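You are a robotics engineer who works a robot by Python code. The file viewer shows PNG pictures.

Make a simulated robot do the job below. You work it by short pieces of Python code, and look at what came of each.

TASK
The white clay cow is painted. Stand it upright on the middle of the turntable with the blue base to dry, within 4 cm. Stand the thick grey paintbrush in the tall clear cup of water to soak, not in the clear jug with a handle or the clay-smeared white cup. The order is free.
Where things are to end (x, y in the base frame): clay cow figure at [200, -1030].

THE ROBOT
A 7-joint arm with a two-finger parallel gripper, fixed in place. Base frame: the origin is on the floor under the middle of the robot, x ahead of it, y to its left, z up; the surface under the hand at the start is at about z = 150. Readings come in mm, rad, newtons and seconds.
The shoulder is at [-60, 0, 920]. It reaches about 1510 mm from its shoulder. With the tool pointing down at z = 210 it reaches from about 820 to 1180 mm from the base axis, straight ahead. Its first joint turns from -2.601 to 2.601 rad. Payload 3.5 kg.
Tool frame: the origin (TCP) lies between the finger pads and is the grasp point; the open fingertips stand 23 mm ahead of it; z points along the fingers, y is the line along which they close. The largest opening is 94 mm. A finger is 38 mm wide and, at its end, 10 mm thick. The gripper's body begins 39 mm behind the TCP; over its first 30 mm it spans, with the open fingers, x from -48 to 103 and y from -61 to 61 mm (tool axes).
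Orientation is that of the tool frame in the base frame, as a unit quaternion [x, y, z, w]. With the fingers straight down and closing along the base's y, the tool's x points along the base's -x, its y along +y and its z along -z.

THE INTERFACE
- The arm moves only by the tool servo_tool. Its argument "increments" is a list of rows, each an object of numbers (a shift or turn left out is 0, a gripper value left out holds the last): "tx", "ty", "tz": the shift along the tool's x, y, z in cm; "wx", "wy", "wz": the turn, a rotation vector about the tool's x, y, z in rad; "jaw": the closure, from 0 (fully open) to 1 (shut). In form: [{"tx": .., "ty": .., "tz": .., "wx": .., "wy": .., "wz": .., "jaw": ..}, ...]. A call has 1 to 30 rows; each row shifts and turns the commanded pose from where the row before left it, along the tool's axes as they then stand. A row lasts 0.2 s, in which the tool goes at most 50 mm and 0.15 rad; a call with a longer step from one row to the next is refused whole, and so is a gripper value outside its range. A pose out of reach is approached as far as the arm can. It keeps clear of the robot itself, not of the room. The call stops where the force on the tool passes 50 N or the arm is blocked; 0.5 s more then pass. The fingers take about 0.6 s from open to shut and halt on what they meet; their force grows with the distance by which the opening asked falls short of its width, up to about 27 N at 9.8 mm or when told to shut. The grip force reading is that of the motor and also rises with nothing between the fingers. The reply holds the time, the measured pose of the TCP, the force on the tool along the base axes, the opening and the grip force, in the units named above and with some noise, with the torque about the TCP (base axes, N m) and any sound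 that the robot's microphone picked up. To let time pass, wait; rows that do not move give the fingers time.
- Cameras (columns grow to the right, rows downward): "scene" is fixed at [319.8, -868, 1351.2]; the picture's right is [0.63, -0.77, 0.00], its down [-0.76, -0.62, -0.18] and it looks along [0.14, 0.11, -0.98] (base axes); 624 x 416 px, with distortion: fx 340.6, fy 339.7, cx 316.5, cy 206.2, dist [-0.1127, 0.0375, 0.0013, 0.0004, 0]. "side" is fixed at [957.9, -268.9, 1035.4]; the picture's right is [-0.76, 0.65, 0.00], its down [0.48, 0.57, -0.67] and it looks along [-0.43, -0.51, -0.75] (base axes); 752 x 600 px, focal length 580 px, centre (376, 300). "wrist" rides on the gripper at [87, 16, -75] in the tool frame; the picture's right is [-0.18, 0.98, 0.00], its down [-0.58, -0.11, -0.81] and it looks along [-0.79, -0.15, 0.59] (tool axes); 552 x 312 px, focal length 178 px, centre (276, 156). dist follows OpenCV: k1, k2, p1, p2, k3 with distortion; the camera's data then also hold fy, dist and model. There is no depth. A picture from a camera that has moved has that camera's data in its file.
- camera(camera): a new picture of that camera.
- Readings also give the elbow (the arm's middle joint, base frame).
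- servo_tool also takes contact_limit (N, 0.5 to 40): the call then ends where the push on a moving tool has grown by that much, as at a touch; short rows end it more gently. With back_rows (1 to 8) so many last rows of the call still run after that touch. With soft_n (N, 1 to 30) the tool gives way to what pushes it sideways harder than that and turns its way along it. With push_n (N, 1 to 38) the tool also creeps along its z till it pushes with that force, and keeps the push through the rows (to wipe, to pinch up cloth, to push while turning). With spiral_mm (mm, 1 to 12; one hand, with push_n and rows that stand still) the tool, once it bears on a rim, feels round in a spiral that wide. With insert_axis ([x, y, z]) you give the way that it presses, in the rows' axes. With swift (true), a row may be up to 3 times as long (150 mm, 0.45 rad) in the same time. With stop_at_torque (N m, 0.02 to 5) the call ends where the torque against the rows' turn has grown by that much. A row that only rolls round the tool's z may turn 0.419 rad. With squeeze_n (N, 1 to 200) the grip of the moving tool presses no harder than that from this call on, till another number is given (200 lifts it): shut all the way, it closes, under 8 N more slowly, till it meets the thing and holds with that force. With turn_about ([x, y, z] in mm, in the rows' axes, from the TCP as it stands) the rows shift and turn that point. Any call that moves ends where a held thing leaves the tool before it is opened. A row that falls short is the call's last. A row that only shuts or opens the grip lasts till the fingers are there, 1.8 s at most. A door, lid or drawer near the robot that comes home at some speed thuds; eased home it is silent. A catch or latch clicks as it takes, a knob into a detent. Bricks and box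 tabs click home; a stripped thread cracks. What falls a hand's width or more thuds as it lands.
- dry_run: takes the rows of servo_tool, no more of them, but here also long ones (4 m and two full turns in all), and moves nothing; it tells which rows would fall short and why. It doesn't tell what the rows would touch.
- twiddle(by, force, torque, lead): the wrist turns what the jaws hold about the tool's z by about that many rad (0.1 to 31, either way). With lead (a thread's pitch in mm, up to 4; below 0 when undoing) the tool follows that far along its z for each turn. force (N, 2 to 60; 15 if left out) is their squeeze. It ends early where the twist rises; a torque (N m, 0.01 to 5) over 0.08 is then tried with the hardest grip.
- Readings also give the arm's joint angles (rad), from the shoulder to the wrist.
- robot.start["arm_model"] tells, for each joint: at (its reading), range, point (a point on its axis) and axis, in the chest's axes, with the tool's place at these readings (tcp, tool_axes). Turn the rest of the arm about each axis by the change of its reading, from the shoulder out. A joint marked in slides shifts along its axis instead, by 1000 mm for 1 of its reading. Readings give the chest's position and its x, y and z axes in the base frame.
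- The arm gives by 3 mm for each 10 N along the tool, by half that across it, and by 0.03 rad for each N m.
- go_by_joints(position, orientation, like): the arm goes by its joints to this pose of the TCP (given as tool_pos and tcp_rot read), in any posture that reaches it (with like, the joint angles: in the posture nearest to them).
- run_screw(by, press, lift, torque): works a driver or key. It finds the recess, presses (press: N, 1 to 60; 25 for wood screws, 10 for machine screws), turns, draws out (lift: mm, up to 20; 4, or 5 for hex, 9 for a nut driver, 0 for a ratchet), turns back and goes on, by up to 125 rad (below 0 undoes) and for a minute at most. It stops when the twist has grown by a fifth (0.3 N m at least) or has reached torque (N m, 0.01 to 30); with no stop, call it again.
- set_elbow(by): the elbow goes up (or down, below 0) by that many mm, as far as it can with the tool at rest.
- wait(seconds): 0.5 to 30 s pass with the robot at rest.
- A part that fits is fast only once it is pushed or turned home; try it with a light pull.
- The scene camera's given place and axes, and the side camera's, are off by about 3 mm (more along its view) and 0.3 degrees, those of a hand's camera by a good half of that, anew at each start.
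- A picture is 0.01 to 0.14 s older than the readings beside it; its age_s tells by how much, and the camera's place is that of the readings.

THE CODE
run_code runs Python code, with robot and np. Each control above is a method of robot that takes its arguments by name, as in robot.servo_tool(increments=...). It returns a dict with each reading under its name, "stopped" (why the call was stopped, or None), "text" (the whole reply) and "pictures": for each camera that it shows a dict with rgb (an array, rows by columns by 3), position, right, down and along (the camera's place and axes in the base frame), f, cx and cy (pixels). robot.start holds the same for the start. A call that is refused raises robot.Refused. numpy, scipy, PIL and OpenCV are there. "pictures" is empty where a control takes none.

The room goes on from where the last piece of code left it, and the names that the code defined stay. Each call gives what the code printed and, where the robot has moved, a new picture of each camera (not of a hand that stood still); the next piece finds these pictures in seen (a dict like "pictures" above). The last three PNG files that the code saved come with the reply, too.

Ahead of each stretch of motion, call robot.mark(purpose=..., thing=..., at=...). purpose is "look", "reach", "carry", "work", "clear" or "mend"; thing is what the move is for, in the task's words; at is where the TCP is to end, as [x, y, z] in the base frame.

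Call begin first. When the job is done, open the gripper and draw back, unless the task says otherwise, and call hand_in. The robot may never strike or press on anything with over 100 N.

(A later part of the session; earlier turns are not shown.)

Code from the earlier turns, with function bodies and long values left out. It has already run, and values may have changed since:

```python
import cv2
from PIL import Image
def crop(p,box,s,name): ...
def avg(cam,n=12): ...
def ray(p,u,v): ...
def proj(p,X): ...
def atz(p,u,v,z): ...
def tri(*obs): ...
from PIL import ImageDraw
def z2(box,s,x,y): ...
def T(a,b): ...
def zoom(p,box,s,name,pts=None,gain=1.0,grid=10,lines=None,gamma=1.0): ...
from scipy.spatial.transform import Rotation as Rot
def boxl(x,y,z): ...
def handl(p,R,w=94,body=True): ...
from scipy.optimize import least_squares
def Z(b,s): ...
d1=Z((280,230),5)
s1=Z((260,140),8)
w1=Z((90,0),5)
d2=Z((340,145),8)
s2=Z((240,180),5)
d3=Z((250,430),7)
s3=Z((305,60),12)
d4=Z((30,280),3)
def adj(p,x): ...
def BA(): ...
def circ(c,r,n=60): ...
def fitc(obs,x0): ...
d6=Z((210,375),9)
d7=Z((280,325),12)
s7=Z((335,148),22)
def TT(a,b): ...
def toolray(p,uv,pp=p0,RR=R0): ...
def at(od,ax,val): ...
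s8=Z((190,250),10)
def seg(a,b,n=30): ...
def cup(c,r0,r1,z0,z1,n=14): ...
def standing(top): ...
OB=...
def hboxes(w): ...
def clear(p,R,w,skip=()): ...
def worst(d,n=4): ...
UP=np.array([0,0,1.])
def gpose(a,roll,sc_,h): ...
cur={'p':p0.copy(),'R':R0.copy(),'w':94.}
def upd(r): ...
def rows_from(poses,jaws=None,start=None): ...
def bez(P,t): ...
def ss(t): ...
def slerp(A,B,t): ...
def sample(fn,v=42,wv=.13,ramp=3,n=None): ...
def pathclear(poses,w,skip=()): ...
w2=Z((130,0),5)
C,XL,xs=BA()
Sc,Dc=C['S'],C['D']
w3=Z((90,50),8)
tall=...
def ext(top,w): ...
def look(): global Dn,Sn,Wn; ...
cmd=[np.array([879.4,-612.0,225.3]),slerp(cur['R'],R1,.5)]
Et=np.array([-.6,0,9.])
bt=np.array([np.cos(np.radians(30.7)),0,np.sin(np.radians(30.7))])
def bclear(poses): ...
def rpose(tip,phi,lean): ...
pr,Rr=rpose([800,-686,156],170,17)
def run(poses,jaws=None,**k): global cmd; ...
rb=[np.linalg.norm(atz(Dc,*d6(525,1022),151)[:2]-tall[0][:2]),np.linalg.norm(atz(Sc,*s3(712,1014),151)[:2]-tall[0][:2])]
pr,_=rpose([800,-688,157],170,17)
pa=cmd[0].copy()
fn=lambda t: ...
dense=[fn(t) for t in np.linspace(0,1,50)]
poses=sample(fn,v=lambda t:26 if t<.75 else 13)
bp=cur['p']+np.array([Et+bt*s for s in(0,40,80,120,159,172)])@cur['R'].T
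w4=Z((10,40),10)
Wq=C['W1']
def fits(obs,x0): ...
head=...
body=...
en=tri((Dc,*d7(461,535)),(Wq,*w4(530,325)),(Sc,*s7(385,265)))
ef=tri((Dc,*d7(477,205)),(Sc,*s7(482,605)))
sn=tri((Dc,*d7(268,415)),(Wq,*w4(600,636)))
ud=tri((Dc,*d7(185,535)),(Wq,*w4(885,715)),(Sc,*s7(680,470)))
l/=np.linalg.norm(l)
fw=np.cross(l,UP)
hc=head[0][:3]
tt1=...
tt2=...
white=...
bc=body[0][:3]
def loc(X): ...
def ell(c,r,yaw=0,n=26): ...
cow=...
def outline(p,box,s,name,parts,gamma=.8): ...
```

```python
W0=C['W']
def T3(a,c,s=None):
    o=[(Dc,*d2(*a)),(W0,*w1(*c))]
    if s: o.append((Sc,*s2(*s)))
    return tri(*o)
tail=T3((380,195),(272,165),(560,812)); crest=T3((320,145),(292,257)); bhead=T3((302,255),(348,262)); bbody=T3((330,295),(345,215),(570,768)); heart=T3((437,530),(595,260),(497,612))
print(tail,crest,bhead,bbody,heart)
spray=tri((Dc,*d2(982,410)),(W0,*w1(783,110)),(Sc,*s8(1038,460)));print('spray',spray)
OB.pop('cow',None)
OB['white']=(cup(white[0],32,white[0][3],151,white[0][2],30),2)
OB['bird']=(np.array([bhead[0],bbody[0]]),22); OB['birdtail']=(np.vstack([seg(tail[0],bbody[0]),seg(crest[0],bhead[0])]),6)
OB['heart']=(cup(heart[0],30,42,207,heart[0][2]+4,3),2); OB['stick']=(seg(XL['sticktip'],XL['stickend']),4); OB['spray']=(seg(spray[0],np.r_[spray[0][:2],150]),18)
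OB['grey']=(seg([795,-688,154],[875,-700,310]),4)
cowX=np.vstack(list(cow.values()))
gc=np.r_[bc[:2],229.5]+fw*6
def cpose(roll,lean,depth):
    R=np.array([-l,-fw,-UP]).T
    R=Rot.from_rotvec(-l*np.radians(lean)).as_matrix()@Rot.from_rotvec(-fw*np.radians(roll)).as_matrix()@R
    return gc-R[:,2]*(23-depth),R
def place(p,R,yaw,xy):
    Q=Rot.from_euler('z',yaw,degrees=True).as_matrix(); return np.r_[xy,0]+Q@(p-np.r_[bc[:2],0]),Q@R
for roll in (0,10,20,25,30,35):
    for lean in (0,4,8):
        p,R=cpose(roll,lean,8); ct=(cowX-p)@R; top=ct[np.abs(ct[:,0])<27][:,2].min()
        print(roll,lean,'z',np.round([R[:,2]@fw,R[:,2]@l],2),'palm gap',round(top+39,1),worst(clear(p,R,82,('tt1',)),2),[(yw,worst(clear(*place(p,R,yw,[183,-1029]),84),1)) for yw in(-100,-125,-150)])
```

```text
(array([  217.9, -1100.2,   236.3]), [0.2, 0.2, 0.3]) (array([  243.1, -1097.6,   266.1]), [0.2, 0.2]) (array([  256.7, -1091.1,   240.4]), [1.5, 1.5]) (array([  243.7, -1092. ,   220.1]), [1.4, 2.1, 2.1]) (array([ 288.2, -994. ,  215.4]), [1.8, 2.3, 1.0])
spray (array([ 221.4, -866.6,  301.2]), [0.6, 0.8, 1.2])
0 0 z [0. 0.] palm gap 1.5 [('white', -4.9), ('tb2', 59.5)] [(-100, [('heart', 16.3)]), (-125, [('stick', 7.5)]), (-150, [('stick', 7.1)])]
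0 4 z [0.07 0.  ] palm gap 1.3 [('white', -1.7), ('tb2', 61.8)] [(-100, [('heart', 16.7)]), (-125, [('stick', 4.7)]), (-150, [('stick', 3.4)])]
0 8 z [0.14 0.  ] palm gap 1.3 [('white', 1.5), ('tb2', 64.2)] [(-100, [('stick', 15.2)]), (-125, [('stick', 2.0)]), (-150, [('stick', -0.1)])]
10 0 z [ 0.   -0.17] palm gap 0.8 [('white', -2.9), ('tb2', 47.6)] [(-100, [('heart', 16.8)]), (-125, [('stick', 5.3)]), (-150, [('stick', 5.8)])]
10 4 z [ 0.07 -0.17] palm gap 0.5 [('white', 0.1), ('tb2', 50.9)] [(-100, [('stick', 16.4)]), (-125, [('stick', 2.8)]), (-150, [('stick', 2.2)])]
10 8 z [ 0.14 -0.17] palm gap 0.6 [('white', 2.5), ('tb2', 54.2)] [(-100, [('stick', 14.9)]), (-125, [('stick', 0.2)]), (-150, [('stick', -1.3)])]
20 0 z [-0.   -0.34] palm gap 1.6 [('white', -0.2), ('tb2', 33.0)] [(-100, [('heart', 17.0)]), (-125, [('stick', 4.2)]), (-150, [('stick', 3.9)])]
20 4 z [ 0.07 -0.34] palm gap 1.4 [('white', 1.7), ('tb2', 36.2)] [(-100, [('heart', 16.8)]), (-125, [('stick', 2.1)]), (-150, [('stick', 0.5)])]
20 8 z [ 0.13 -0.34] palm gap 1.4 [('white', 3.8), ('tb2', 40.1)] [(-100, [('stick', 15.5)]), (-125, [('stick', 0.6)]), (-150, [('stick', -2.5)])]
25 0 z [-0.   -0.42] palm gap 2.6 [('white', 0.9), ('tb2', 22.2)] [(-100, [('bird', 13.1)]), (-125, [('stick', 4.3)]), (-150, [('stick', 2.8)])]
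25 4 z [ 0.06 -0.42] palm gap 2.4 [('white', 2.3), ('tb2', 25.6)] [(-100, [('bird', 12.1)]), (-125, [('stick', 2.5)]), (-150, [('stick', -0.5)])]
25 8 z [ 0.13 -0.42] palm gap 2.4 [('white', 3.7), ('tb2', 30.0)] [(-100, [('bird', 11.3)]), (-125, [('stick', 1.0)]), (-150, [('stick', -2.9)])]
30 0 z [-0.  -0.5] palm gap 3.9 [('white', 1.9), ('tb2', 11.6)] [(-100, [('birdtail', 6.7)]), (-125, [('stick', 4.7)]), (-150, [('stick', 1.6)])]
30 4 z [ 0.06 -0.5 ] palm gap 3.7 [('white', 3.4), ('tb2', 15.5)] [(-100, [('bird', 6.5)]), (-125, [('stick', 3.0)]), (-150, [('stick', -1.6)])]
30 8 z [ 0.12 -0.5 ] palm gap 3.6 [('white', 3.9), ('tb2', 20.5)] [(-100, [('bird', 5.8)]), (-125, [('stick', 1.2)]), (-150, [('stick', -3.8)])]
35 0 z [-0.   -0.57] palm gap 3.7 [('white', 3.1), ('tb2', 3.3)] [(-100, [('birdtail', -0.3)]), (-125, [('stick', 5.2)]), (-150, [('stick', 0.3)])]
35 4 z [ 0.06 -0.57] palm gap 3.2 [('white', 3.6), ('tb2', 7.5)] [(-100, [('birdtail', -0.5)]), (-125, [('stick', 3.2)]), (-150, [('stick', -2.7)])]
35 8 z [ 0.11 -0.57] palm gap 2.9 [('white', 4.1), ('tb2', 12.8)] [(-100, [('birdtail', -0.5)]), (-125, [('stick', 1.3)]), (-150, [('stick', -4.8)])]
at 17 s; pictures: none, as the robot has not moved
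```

```python
pc,Rc=cpose(26,5,8); pc=pc-Rc[:,0]*3
print(pc,worst(clear(pc,Rc,80)))
ap2=UP+.2*l-.09*fw
print('descent',pathclear([(pc+ap2*t,Rc) for t in np.arange(0,90,3)],80))
pcp=pc+ap2*78
pa,Ra=cmd[0].copy(),cmd[1].copy()
fn=lambda t:(bez([pa,pa+[-35,6,85],pcp+ap2*95+[15,0,0],pcp],t),slerp(Ra,Rc,ss((t-.12)/.8)))
dense=[fn(t) for t in np.linspace(0,1,80)]
print(pathclear(dense[:12],26,('grey',)),pathclear(dense[12:],80))
poses=sample(fn,v=28,wv=.125); N=len(poses)
jaws=[1-(24+56*ss((i-3)/(N-7)))/94 for i in range(N)]
for (p,R),j in zip(poses,jaws): print(p.round(),round(94*(1-j)),worst(clear(p,R,94*(1-j)),2))
print(robot.dry_run(increments=rows_from(poses+[(pc,Rc)],start=cmd))['text'])
```

```text
[ 676.54931552 -755.74556371  241.62049892] [('tt1', 3.9), ('white', 4.9), ('tb2', 22.6), ('tall', 30.0)]
descent [('tt1', 3.9), ('white', 4.9), ('tb2', 22.6), ('tall', 30.0), ('tb1', 38.0)]
[('tall', 9.5), ('tb1', 20.4), ('bmid', 39.2), ('tb2', 42.3), ('dblue', 42.6)] [('white', 13.2), ('tb1', 24.2), ('tall', 39.5), ('dblue', 50.8), ('tb2', 54.7)]
[ 841. -695.  333.] 24 [('tall', 15.5), ('grey', 16.7)]
[ 833. -695.  347.] 24 [('tall', 29.6), ('grey', 30.0)]
[ 818. -696.  366.] 24 [('tb1', 36.7), ('tall', 49.8)]
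[ 802. -698.  378.] 24 [('tb1', 37.6), ('tb2', 54.0)]
[ 790. -700.  384.] 25 [('tb1', 42.2), ('tb2', 56.0)]
[ 780. -702.  388.] 29 [('tb1', 47.9), ('tb2', 57.9)]
[ 771. -704.  390.] 34 [('tb1', 53.9), ('tb2', 60.6)]
[ 762. -706.  391.] 41 [('tb1', 58.1), ('tb2', 64.9)]
[ 754. -708.  391.] 48 [('tb1', 59.6), ('tb2', 68.2)]
[ 745. -711.  390.] 56 [('tb1', 58.4), ('tb2', 69.2)]
[ 737. -713.  388.] 63 [('tb1', 56.5), ('tb2', 70.2)]
[ 728. -716.  385.] 70 [('tb1', 54.2), ('tb2', 70.8)]
[ 719. -719.  380.] 75 [('tb1', 51.5), ('tb2', 67.6)]
[ 710. -723.  373.] 79 [('tb1', 49.4), ('white', 63.6)]
[ 698. -728.  360.] 80 [('white', 49.5), ('tb1', 50.5)]
[ 687. -734.  340.] 80 [('white', 29.6), ('tb1', 53.9)]
[ 682. -738.  326.] 80 [('white', 17.7), ('tb1', 53.3)]
[ 681. -739.  320.] 80 [('white', 13.2), ('tb1', 53.1)]
every row is in reach
at 17 s; pictures: scene, wrist, side
```

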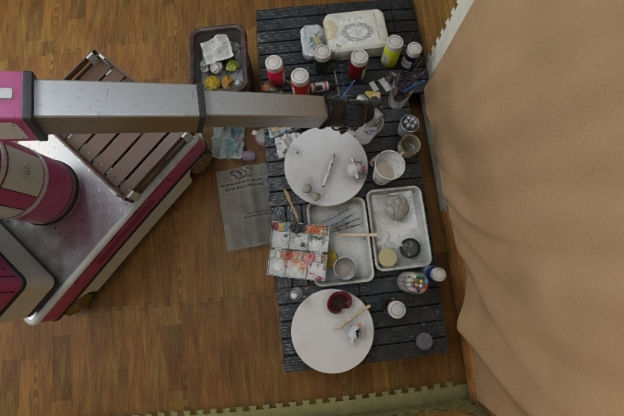

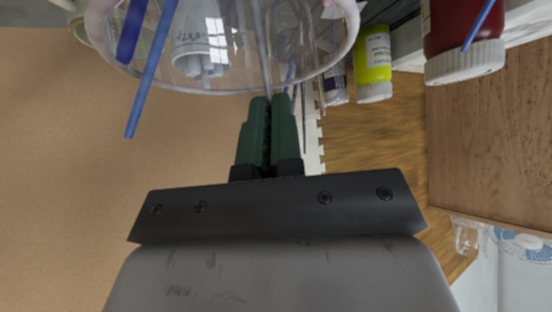

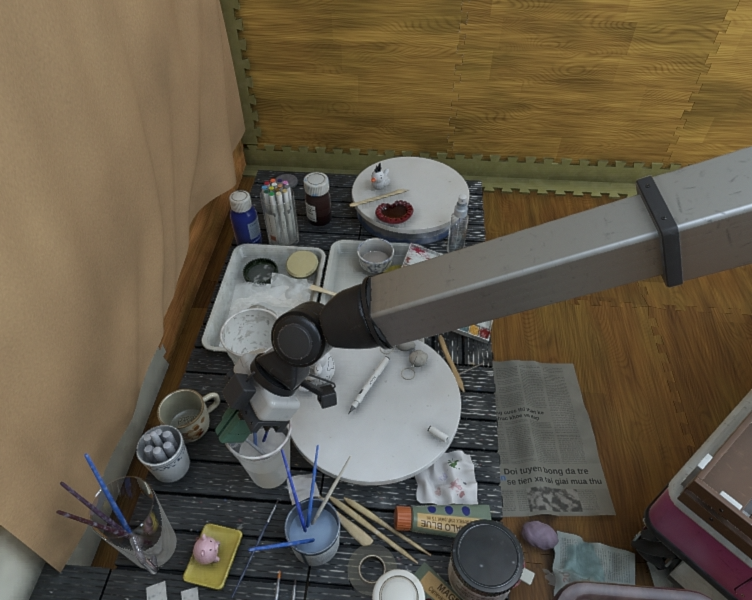

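```python
OB['tt1']=(np.vstack([circ([627,-669,207],r_,200) for r_ in np.arange(146,60,-4)]),0)
pc,Rc=cpose(26,4,8); pc=pc+Rc[:,0]*3
print(pc,worst(clear(pc,Rc,78)))
pcp=pc+ap2*78
poses=sample(fn,v=28,wv=.125); N=len(poses)
jaws=[1-(24+55*ss((i-3)/(N-7)))/94 for i in range(N)]
robot.mark(purpose='clear',thing='thick grey paintbrush',at=cmd[0].round().tolist())
r=upd(robot.servo_tool(increments=[{'jaw':1-24/94}]))
Wrel=robot.camera(camera='wrist')['pictures']['wrist']; zoom(Wrel,(100,0,400,190),3,'c.png',gamma=.8)
assert r['grip_width']>18
robot.mark(purpose='reach',thing='white clay cow',at=pc.round().tolist())
r=run(poses,jaws)
look(); W4=avg('wrist'); p4,R4=cur['p'].copy(),cur['R'].copy()
outline(Wn,(130,0,400,190),5,'a.png',cow)
zoom(Dn,(190,320,380,510),6,'b.png',gamma=.8,lines=handl(cur['p'],cur['R'],cur['w'],False))
```

```text
[ 673.20251696 -759.97423279  244.26097933] [('white', 3.6), ('tt1', 5.3), ('tb2', 25.8), ('tall', 35.0)]
clock: 17.5
tool_pos: [842.3, -694.9, 329.9]
tcp_rot: [0.078, 0.929, -0.032, 0.361]
contact_force: [0.7, 0.1, -0.1]
mean force: [-0.16, -0.05, 0.12]
moment: [0.0, 0.0, 0.0]
grip_width: 23.6
grip_force: 0.0
joint angles: [0.707, 1.152, 0.304, 0.293, 0.667, -0.59, -0.995]
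elbow: [658.7, -618.8, 496.8]
joints allow a turn about the tool's z of: [4.014, -1.92]
chest position: [-60.7, -0.7, 919.8]
chest axes: [[1.0, 0.0, 0.0002], [0.0, 1.0, 0.0009], [-0.0002, -0.0009, 1.0]]
clock: 21.6
tool_pos: [678.7, -743.9, 322.3]
tcp_rot: [-0.415, 0.882, -0.127, -0.186]
contact_force: [-1.0, 0.4, -0.7]
moment: [0.0, 0.04, -0.07]
grip_width: 78.1
grip_force: 0.0
joint angles: [0.717, 1.166, 0.295, 0.286, -0.499, -1.127, -1.389]
elbow: [648.3, -617.1, 520.0]
joints allow a turn about the tool's z of: [4.363, -1.571]
chest position: [-60.7, -0.7, 919.8]
chest axes: [[1.0, 0.0, 0.0002], [0.0, 1.0, 0.001], [-0.0002, -0.001, 1.0]]
stopped None err [ 1.2 -0.5  0. ] [ 0.     0.005 -0.   ]
wrist std 5.0524125 None
side std 0.60792977 None
scene std 0.5452528 None
wrist std 4.120931 None
at 22 s; pictures: scene, wrist, side, c.png, a.png, b.png
```

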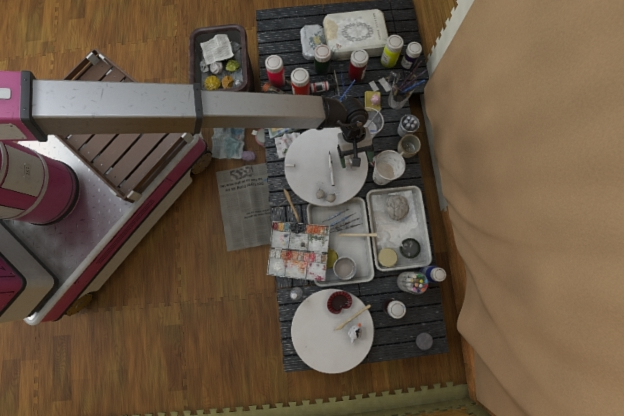

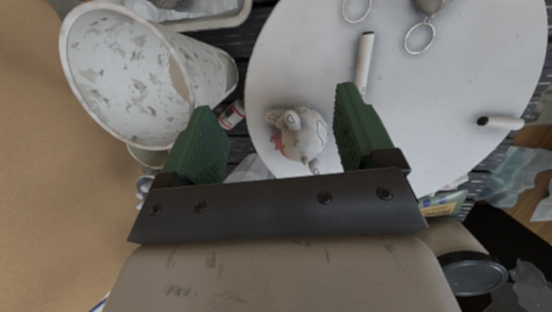

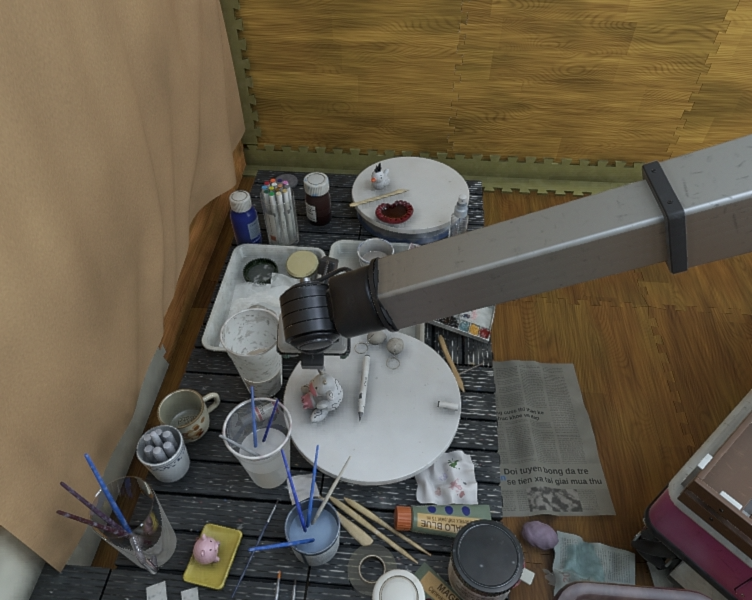

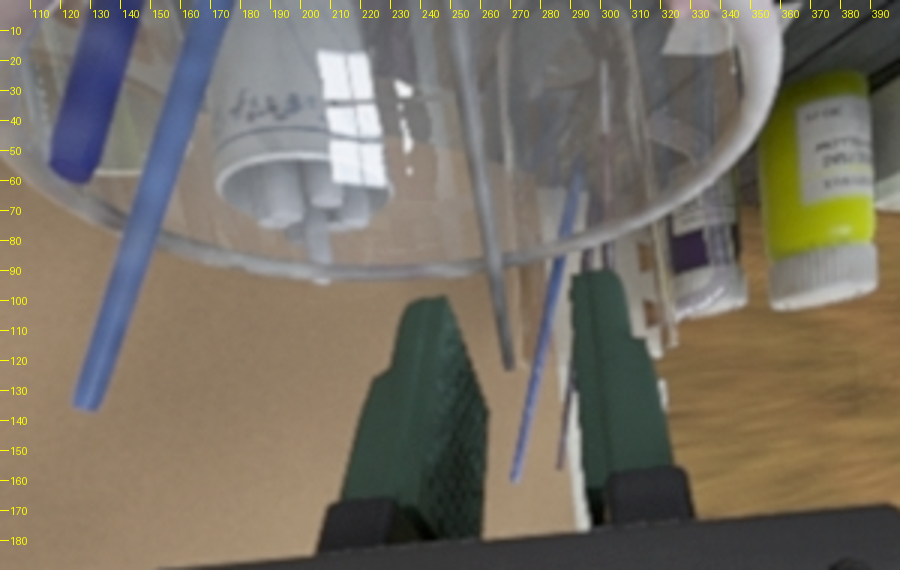

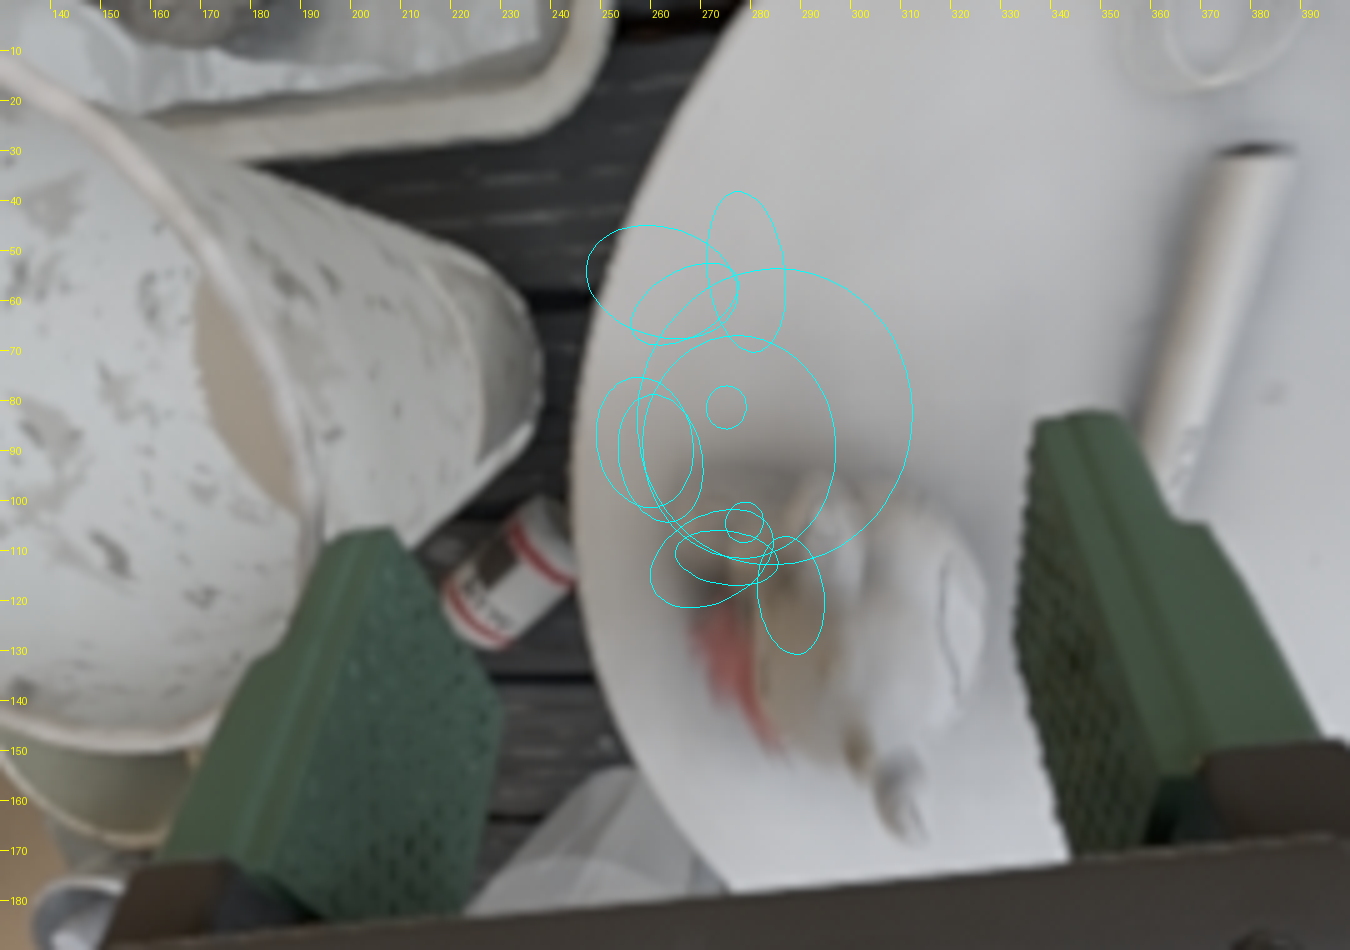

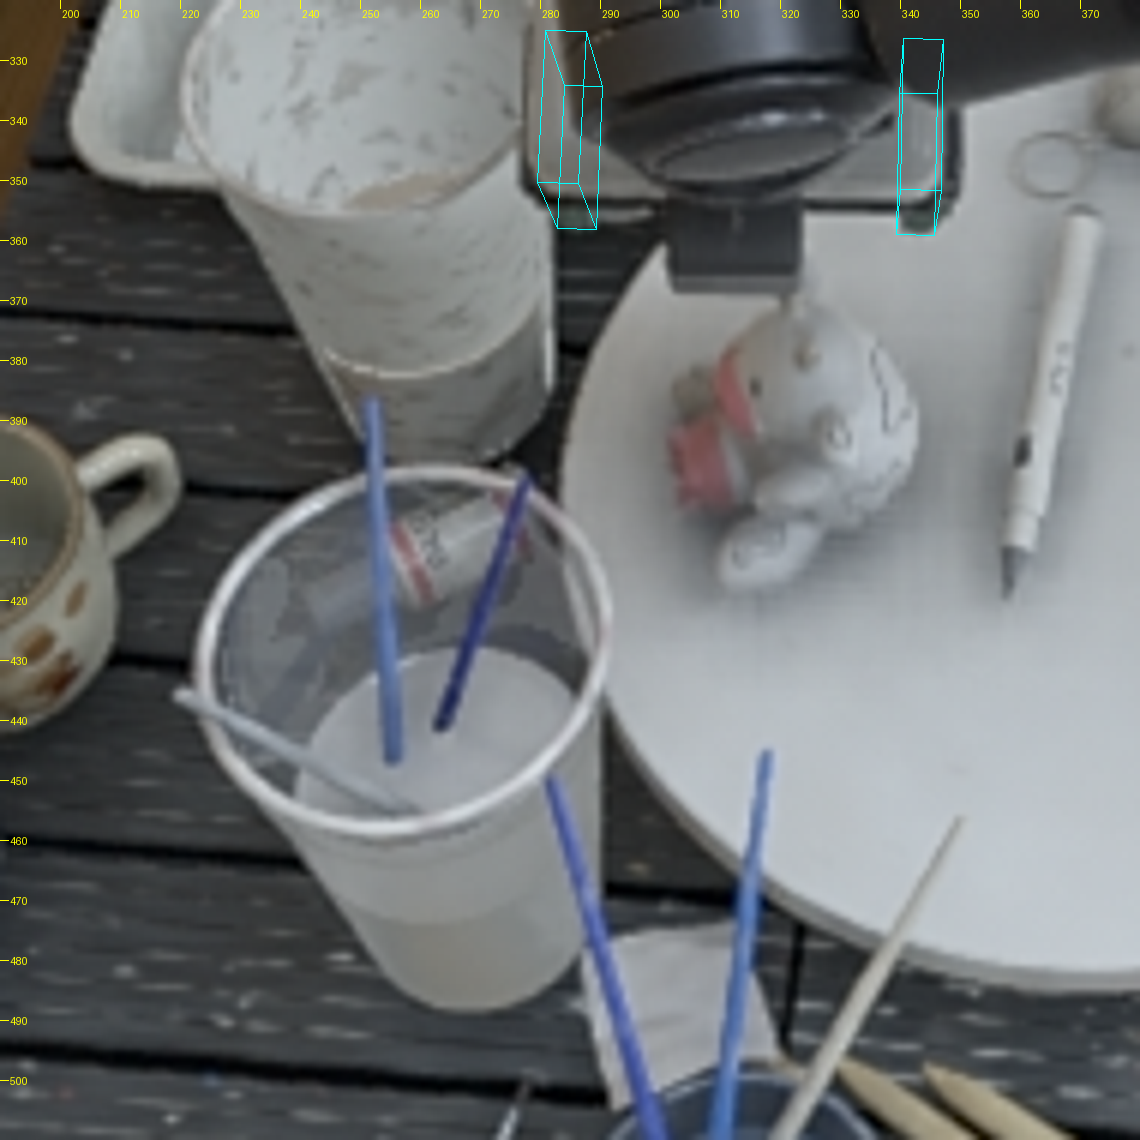

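```python
import time
Dseen=adj(seen['side'],xs[6:12])
A=[robot.camera(camera='side') for i in range(1)]
print(A[0]['text'],A[0].keys())
Da=adj(A[0]['pictures']['side'],xs[6:12])
tc=tt1[0][:3]
def capang(p):
    g=p['rgb'].astype(float).mean(2); best=[]
    for a in np.arange(-10,60,.25):
        Q=Rot.from_euler('z',a,degrees=True).as_matrix()
        q=proj(p,np.array([tc+Q@(XL[k]-tc) for k in('cap',)]+[tc+Q@(XL['pentip']*.94+XL['penend']*.06-tc)]))-.5
        best.append((sum(cv2.getRectSubPix(g.astype(np.float32),(1,1),tuple(map(float,u)))[0,0] for u in q),a))
    return min(best)
print('start',capang(Dc),'Dn',capang(Dn),'seen',capang(Dseen),'now',capang(Da))
zoom(Da,(270,310,480,500),5,'a.png')
```

```text
taken dict_keys(['stopped', 'text', 'taken', 'pictures'])
start (np.float32(178.01761), np.float64(-1.25)) Dn (np.float32(152.40306), np.float64(20.0)) seen (np.float32(161.10092), np.float64(23.5)) now (np.float32(161.35477), np.float64(23.5))
at 22 s; pictures: a.png
```

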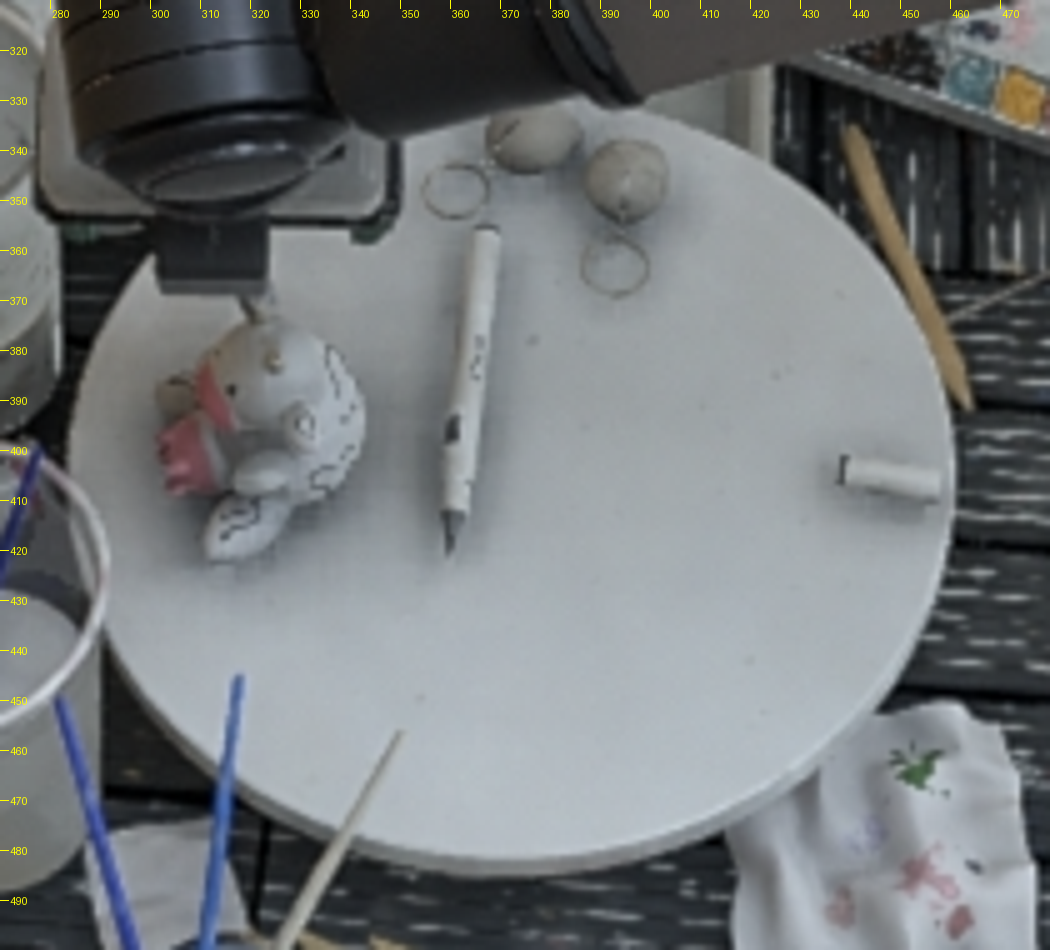

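```python
look()
OB['cow0']=(cowX[::5],0); print('my last path to the cow',pathclear([fn(t) for t in np.linspace(0,1,60)],79,[k for k in OB if k not in('cow0','tt1')])); OB.pop('cow0')
da=Z((270,310),5)
old=np.array([XL[k] for k in('pentip','penend','cap','ball2')]); new=np.array([atz(Da,*da(*q),X[2]) for q,X in zip([(449,560),(489,229),(843,470),(626,180)],old)])
def rigid(A,B):
    a,b_=A[:,:2]-A[:,:2].mean(0),B[:,:2]-B[:,:2].mean(0); th=np.arctan2((a[:,0]*b_[:,1]-a[:,1]*b_[:,0]).sum(),(a*b_).sum())
    Q=Rot.from_euler('z',th).as_matrix(); t=B.mean(0)-Q@A.mean(0); return th,Q,t
th,Q,t_=rigid(old,new); cen=np.linalg.solve(np.eye(2)-Q[:2,:2],t_[:2]); print('angle',np.degrees(th),'centre',cen,'res',(old@Q.T+t_-new).round(1))
for k in('pentip','penend','cap','ball1','ball2'): print(k,np.linalg.norm(Q@XL[k]+t_-XL[k]).round(1))
cow2={k:X@Q.T+t_ for k,X in cow.items()}
outline(Wn,(235,80,355,190),10,'a.png',cow2); outline(Dn,(285,355,365,435),12,'b.png',cow2)
zoom(Wn,(235,80,355,190),10,'c.png',gamma=.8)
```

```text
wrist std 4.395665 None
side std 0.53783745 None
scene std 0.5378348 None
my last path to the cow [('cow0', 39.7), ('tt1', 84.1)]
angle 25.489365153171608 centre [ 625.32208867 -668.13644723] res [[-0.9 -0.4  0. ]
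 [ 0.9 -0.3  0. ]
 [ 0.2  0.1 -0. ]
 [-0.1  0.5 -0. ]]
pentip 23.2
penend 35.3
cap 47.8
ball1 52.9
ball2 47.4
at 22 s; pictures: a.png, b.png, c.png
```

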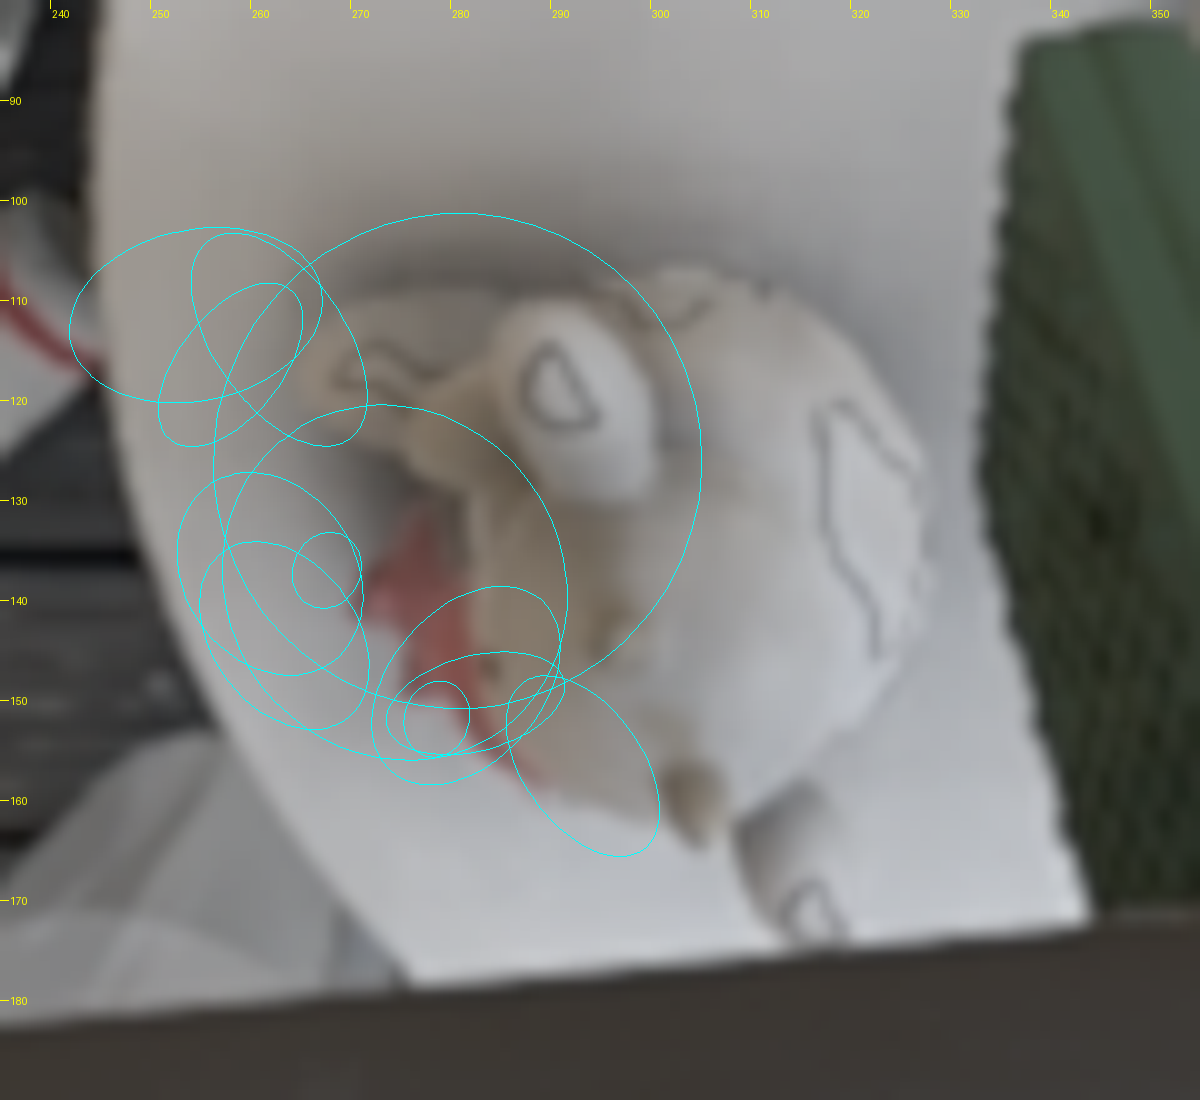

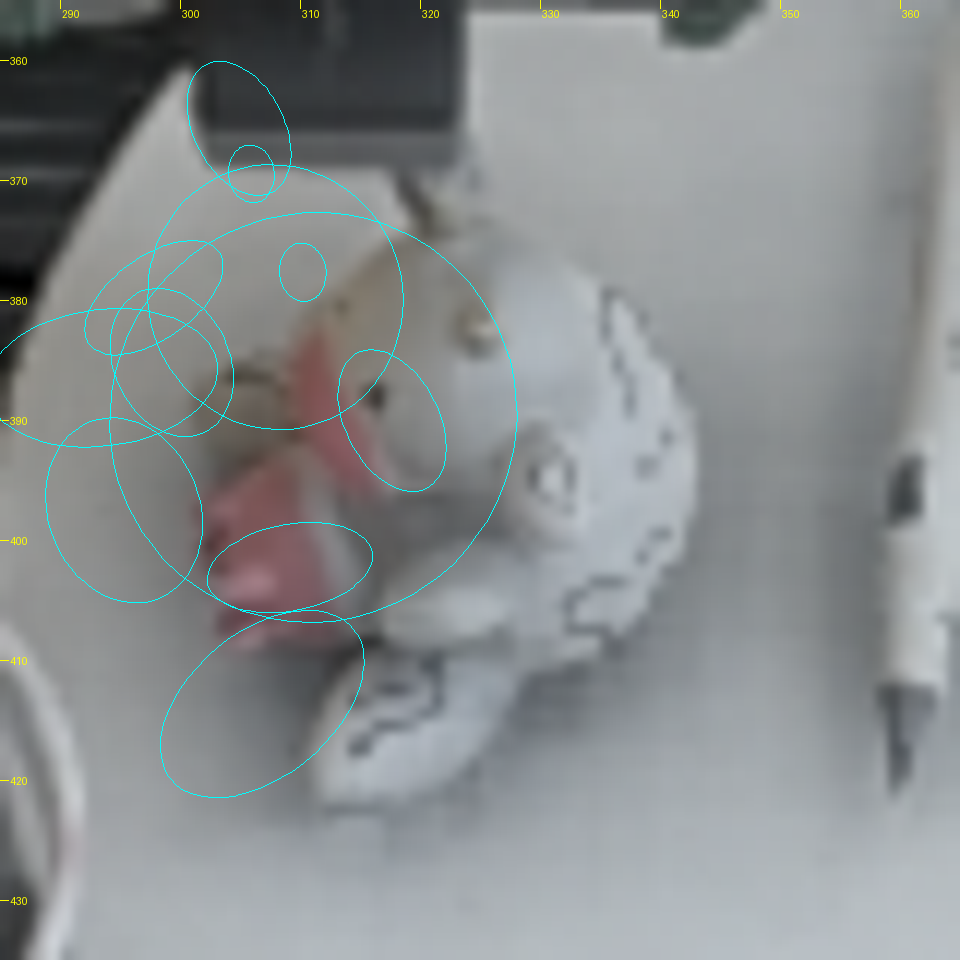

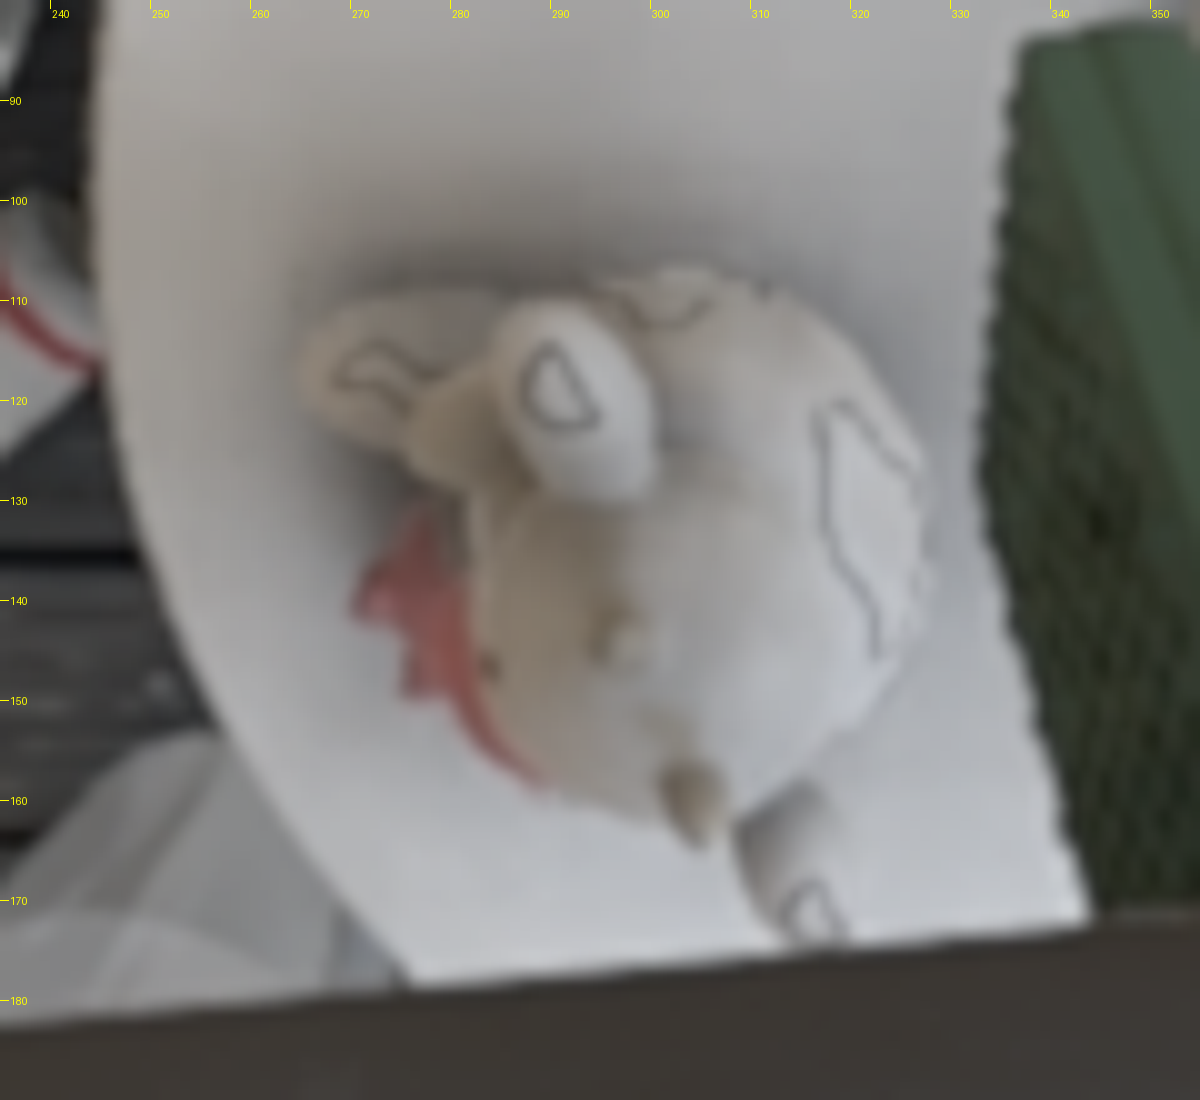

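```python
wa=Z((235,80),10); db=Z((285,355),12)
F={}
for nme,a,c in(('horn near',(478,325),(703,832)),('horn far',(408,187),(625,648)),('ear mark',(551,476),(812,915))):
    F[nme]=tri((Dn,*db(*a)),(Wn,*wa(*c))); print(nme,F[nme])
body2=fits([(Dn,[db(*q) for q in[(620,292),(675,380),(698,470),(685,555),(640,625),(570,665)]]),(Wn,[wa(*q) for q in[(680,265),(780,287),(860,350),(918,450),(932,550),(912,650),(860,730)]])],[688,-713,230,27]);print('body',body2)
head2=fits([(Dn,[db(*q) for q in[(320,310),(360,260),(410,232)]]),(Wn,[wa(*q) for q in[(490,600),(510,545),(560,795),(650,822),(810,765),(490,700)]])],[688,-713,260,17]);print('head',head2)
emf=atz(Wn,*wa(557,392),F['ear mark'][0][2]); print('ear mark far',emf)
l2=F['ear mark'][0]-emf; print(np.linalg.norm(l2),'mid',(F['ear mark'][0]+emf)/2); l2[2]=0; l2/=np.linalg.norm(l2); f2=np.cross(l2,UP); print('facing',np.degrees(np.arctan2(f2[1],f2[0])))
h=F['horn near'][0]-F['horn far'][0]; print('by horns',np.degrees(np.arctan2(h[1],h[0]))-90)
bc2=body2[0][:3]
def loc2(X): return np.round([(X-bc2)@f2,(X-bc2)@l2,X[2]],1)
for a,c in(((212,495),(358,603)),((245,580),(405,690))):
    X,e=tri((Dn,*db(*a)),(Wn,*wa(*c))); print('teat',loc2(X),e)
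Q2=np.array([f2,l2,UP]).T@np.array([fw,l,UP])
cow2={k:(X-np.r_[bc[:2],0])@Q2.T+np.r_[bc2[:2],0] for k,X in cow.items()}
outline(Wn,(235,80,355,190),8,'a.png',cow2); outline(Dn,(285,355,365,435),10,'b.png',cow2)
zoom(Wn,(40,0,300,190),4,'c.png',lines=[circ(white[0],white[0][3]),circ(tt1[0],tt1[0][3],200)[150:]])
```

```text
horn near (array([ 694.3, -701.2,  281.2]), [0.0, 0.0])
horn far (array([ 687.4, -721.2,  283.5]), [2.4, 2.4])
ear mark (array([ 697.4, -682.6,  271. ]), [0.0, 0.0])
body (array([ 692.2, -711.2,  233.2,   30.3]), array([ 0.6, -0.4,  0.4,  0.9,  0.7, -0.9,  0. ,  0.2, -0.4, -0.6, -0.6,
       -0.1,  0.1]))
head (array([ 691. , -710.7,  260.4,   18.2]), array([ 1.8,  0.4, -0.6, -0.7, -0.3, -0.2, -0.5,  0.5, -0.4]))
ear mark far [ 676.87796118 -737.46604735  271.        ]
58.578470701916125 mid [ 687.13898059 -710.03302368  271.        ]
facing -20.507754662792138
by horns -19.034434354835142
teat [ 34.   -7.7 233.6] [0.4, 0.4]
teat [ 33.9   5.4 232.4] [1.2, 1.2]
at 22 s; pictures: a.png, b.png, c.png
```

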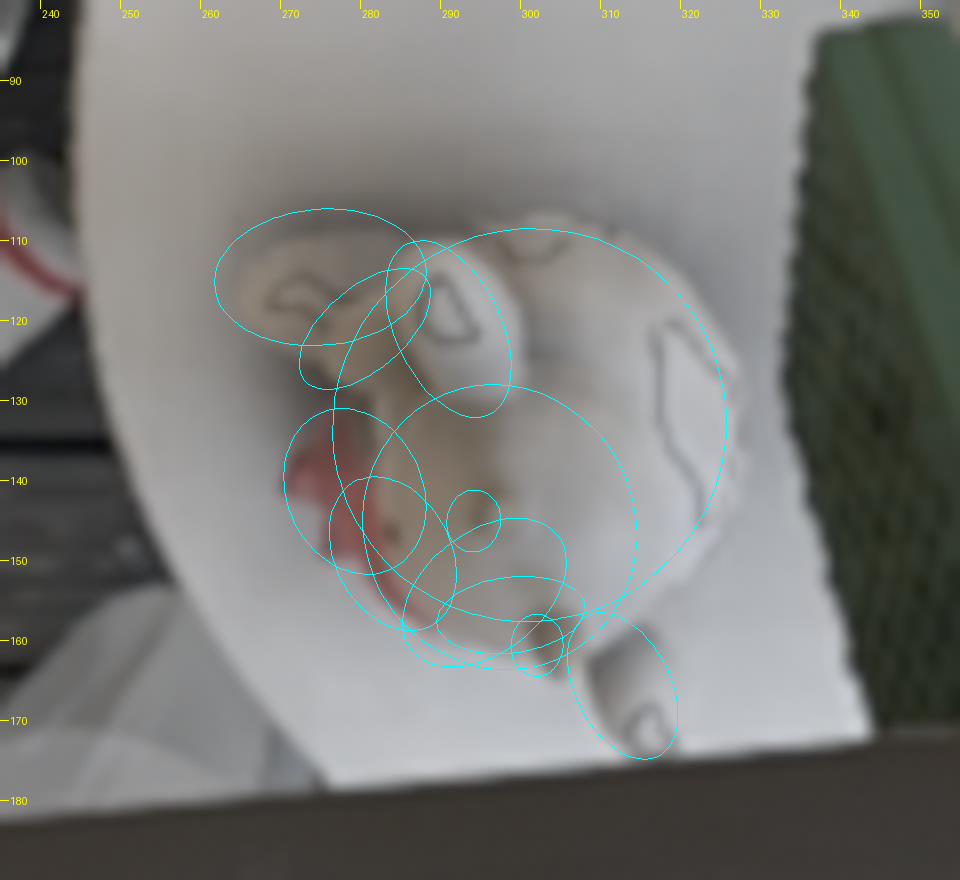

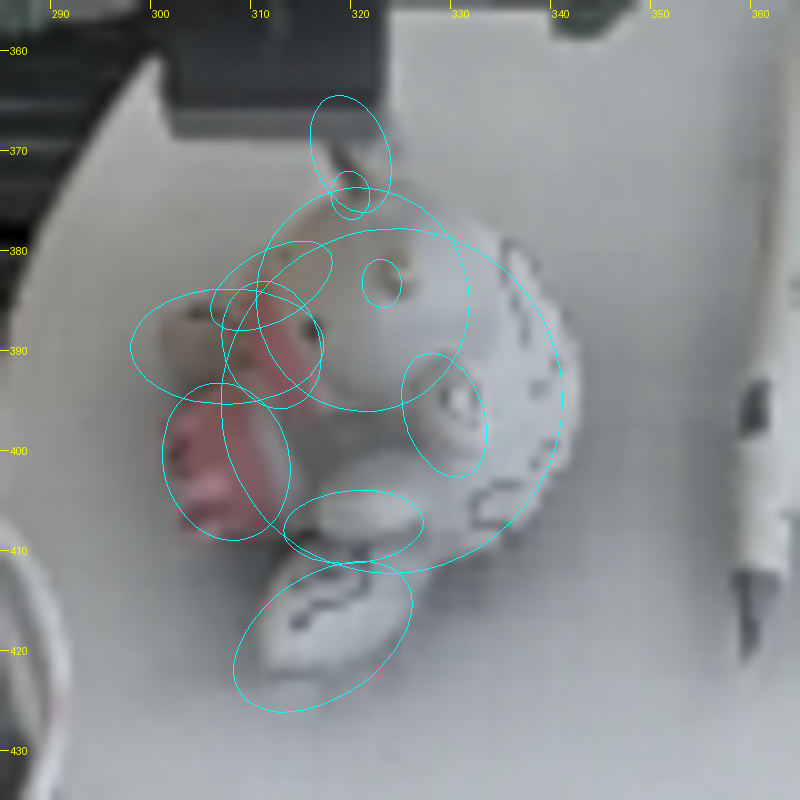

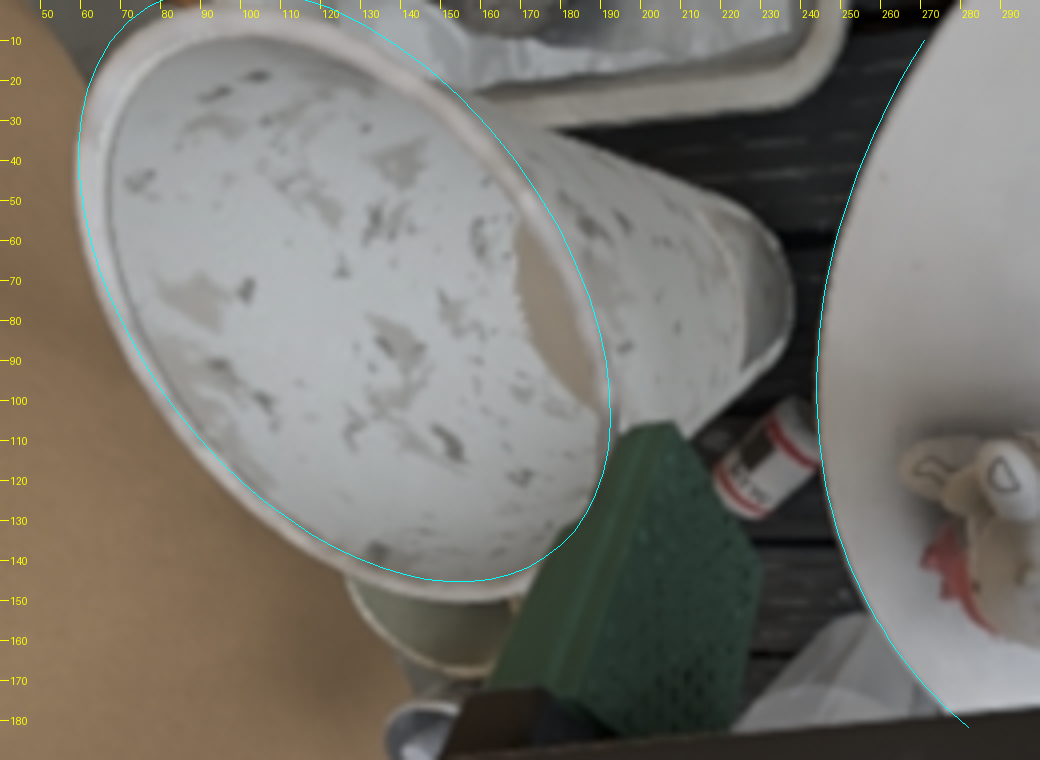

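```python
bc3=np.r_[bc2[:2],0]-f2*2.2
cow2={k:(X-np.r_[bc[:2],0])@Q2.T+bc3 for k,X in cow.items()}
OB['cow']=(np.vstack(list(cow2.values()))[::3],0)
OB['white']=(cup(white[0]+[1,1.5,0,0],32,white[0][3],151,white[0][2],30),2)
OB['pen']=(seg(new[0],new[1]),6)
Rc=np.array([-l2,-f2,-UP]).T; pc=np.r_[bc2[:2],246.]+f2*3.2
pa,Ra=cmd[0].copy(),cmd[1].copy()
fn=lambda t:(bez([pa,pa*.4+.6*(pc+UP*76),pc+UP*75,pc+UP*70,pc],t),slerp(Ra,Rc,ss(t/.68)))
dense=[fn(t) for t in np.linspace(0,1,60)]
print(pc,pathclear(dense[:-3],82),worst(clear(pc,Rc,82),5))
assert pathclear(dense[:-3],82)[0][1]>4
poses=sample(fn,v=9,wv=.1,ramp=2); print(len(poses))
robot.mark(purpose='reach',thing='white clay cow',at=pc.round().tolist())
r=run(poses,[1-83/94]*len(poses),contact_limit=5)
look()
outline(Wn,(150,0,400,190),5,'a.png',cow2)
zoom(Dn,(240,320,400,470),6,'b.png',gamma=.8,lines=handl(cur['p'],cur['R'],cur['w'],False))
```

```text
[ 695.1971993  -712.32106928  246.        ] [('cow', 8.7), ('white', 11.3), ('tb2', 15.1), ('tall', 15.6), ('pen', 19.0)] [('cow', 2.0), ('pen', 7.5), ('tb2', 15.4), ('tall', 15.6), ('tt1', 16.0)]
15
clock: 27.1
tool_pos: [696.9, -710.9, 246.3]
tcp_rot: [-0.571, 0.821, -0.002, 0.001]
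contact_force: [-0.1, 0.8, -1.0]
moment: [0.04, -0.02, -0.01]
grip_width: 83.0
grip_force: 0.1
joint angles: [0.754, 1.122, 0.311, 0.302, -0.002, -1.115, -1.97]
elbow: [627.7, -649.0, 463.7]
joints allow a turn about the tool's z of: [4.887, -1.047]
chest position: [-60.7, -0.7, 919.8]
chest axes: [[1.0, 0.0, 0.0002], [0.0, 1.0, 0.001], [-0.0002, -0.001, 1.0]]
stopped None err [1.7 1.4 0.3] [-0.004 -0.001  0.003]
wrist std 5.465318 None
side std 0.5377386 None
scene std 0.5386977 None
at 27 s; pictures: scene, wrist, side, a.png, b.png
```

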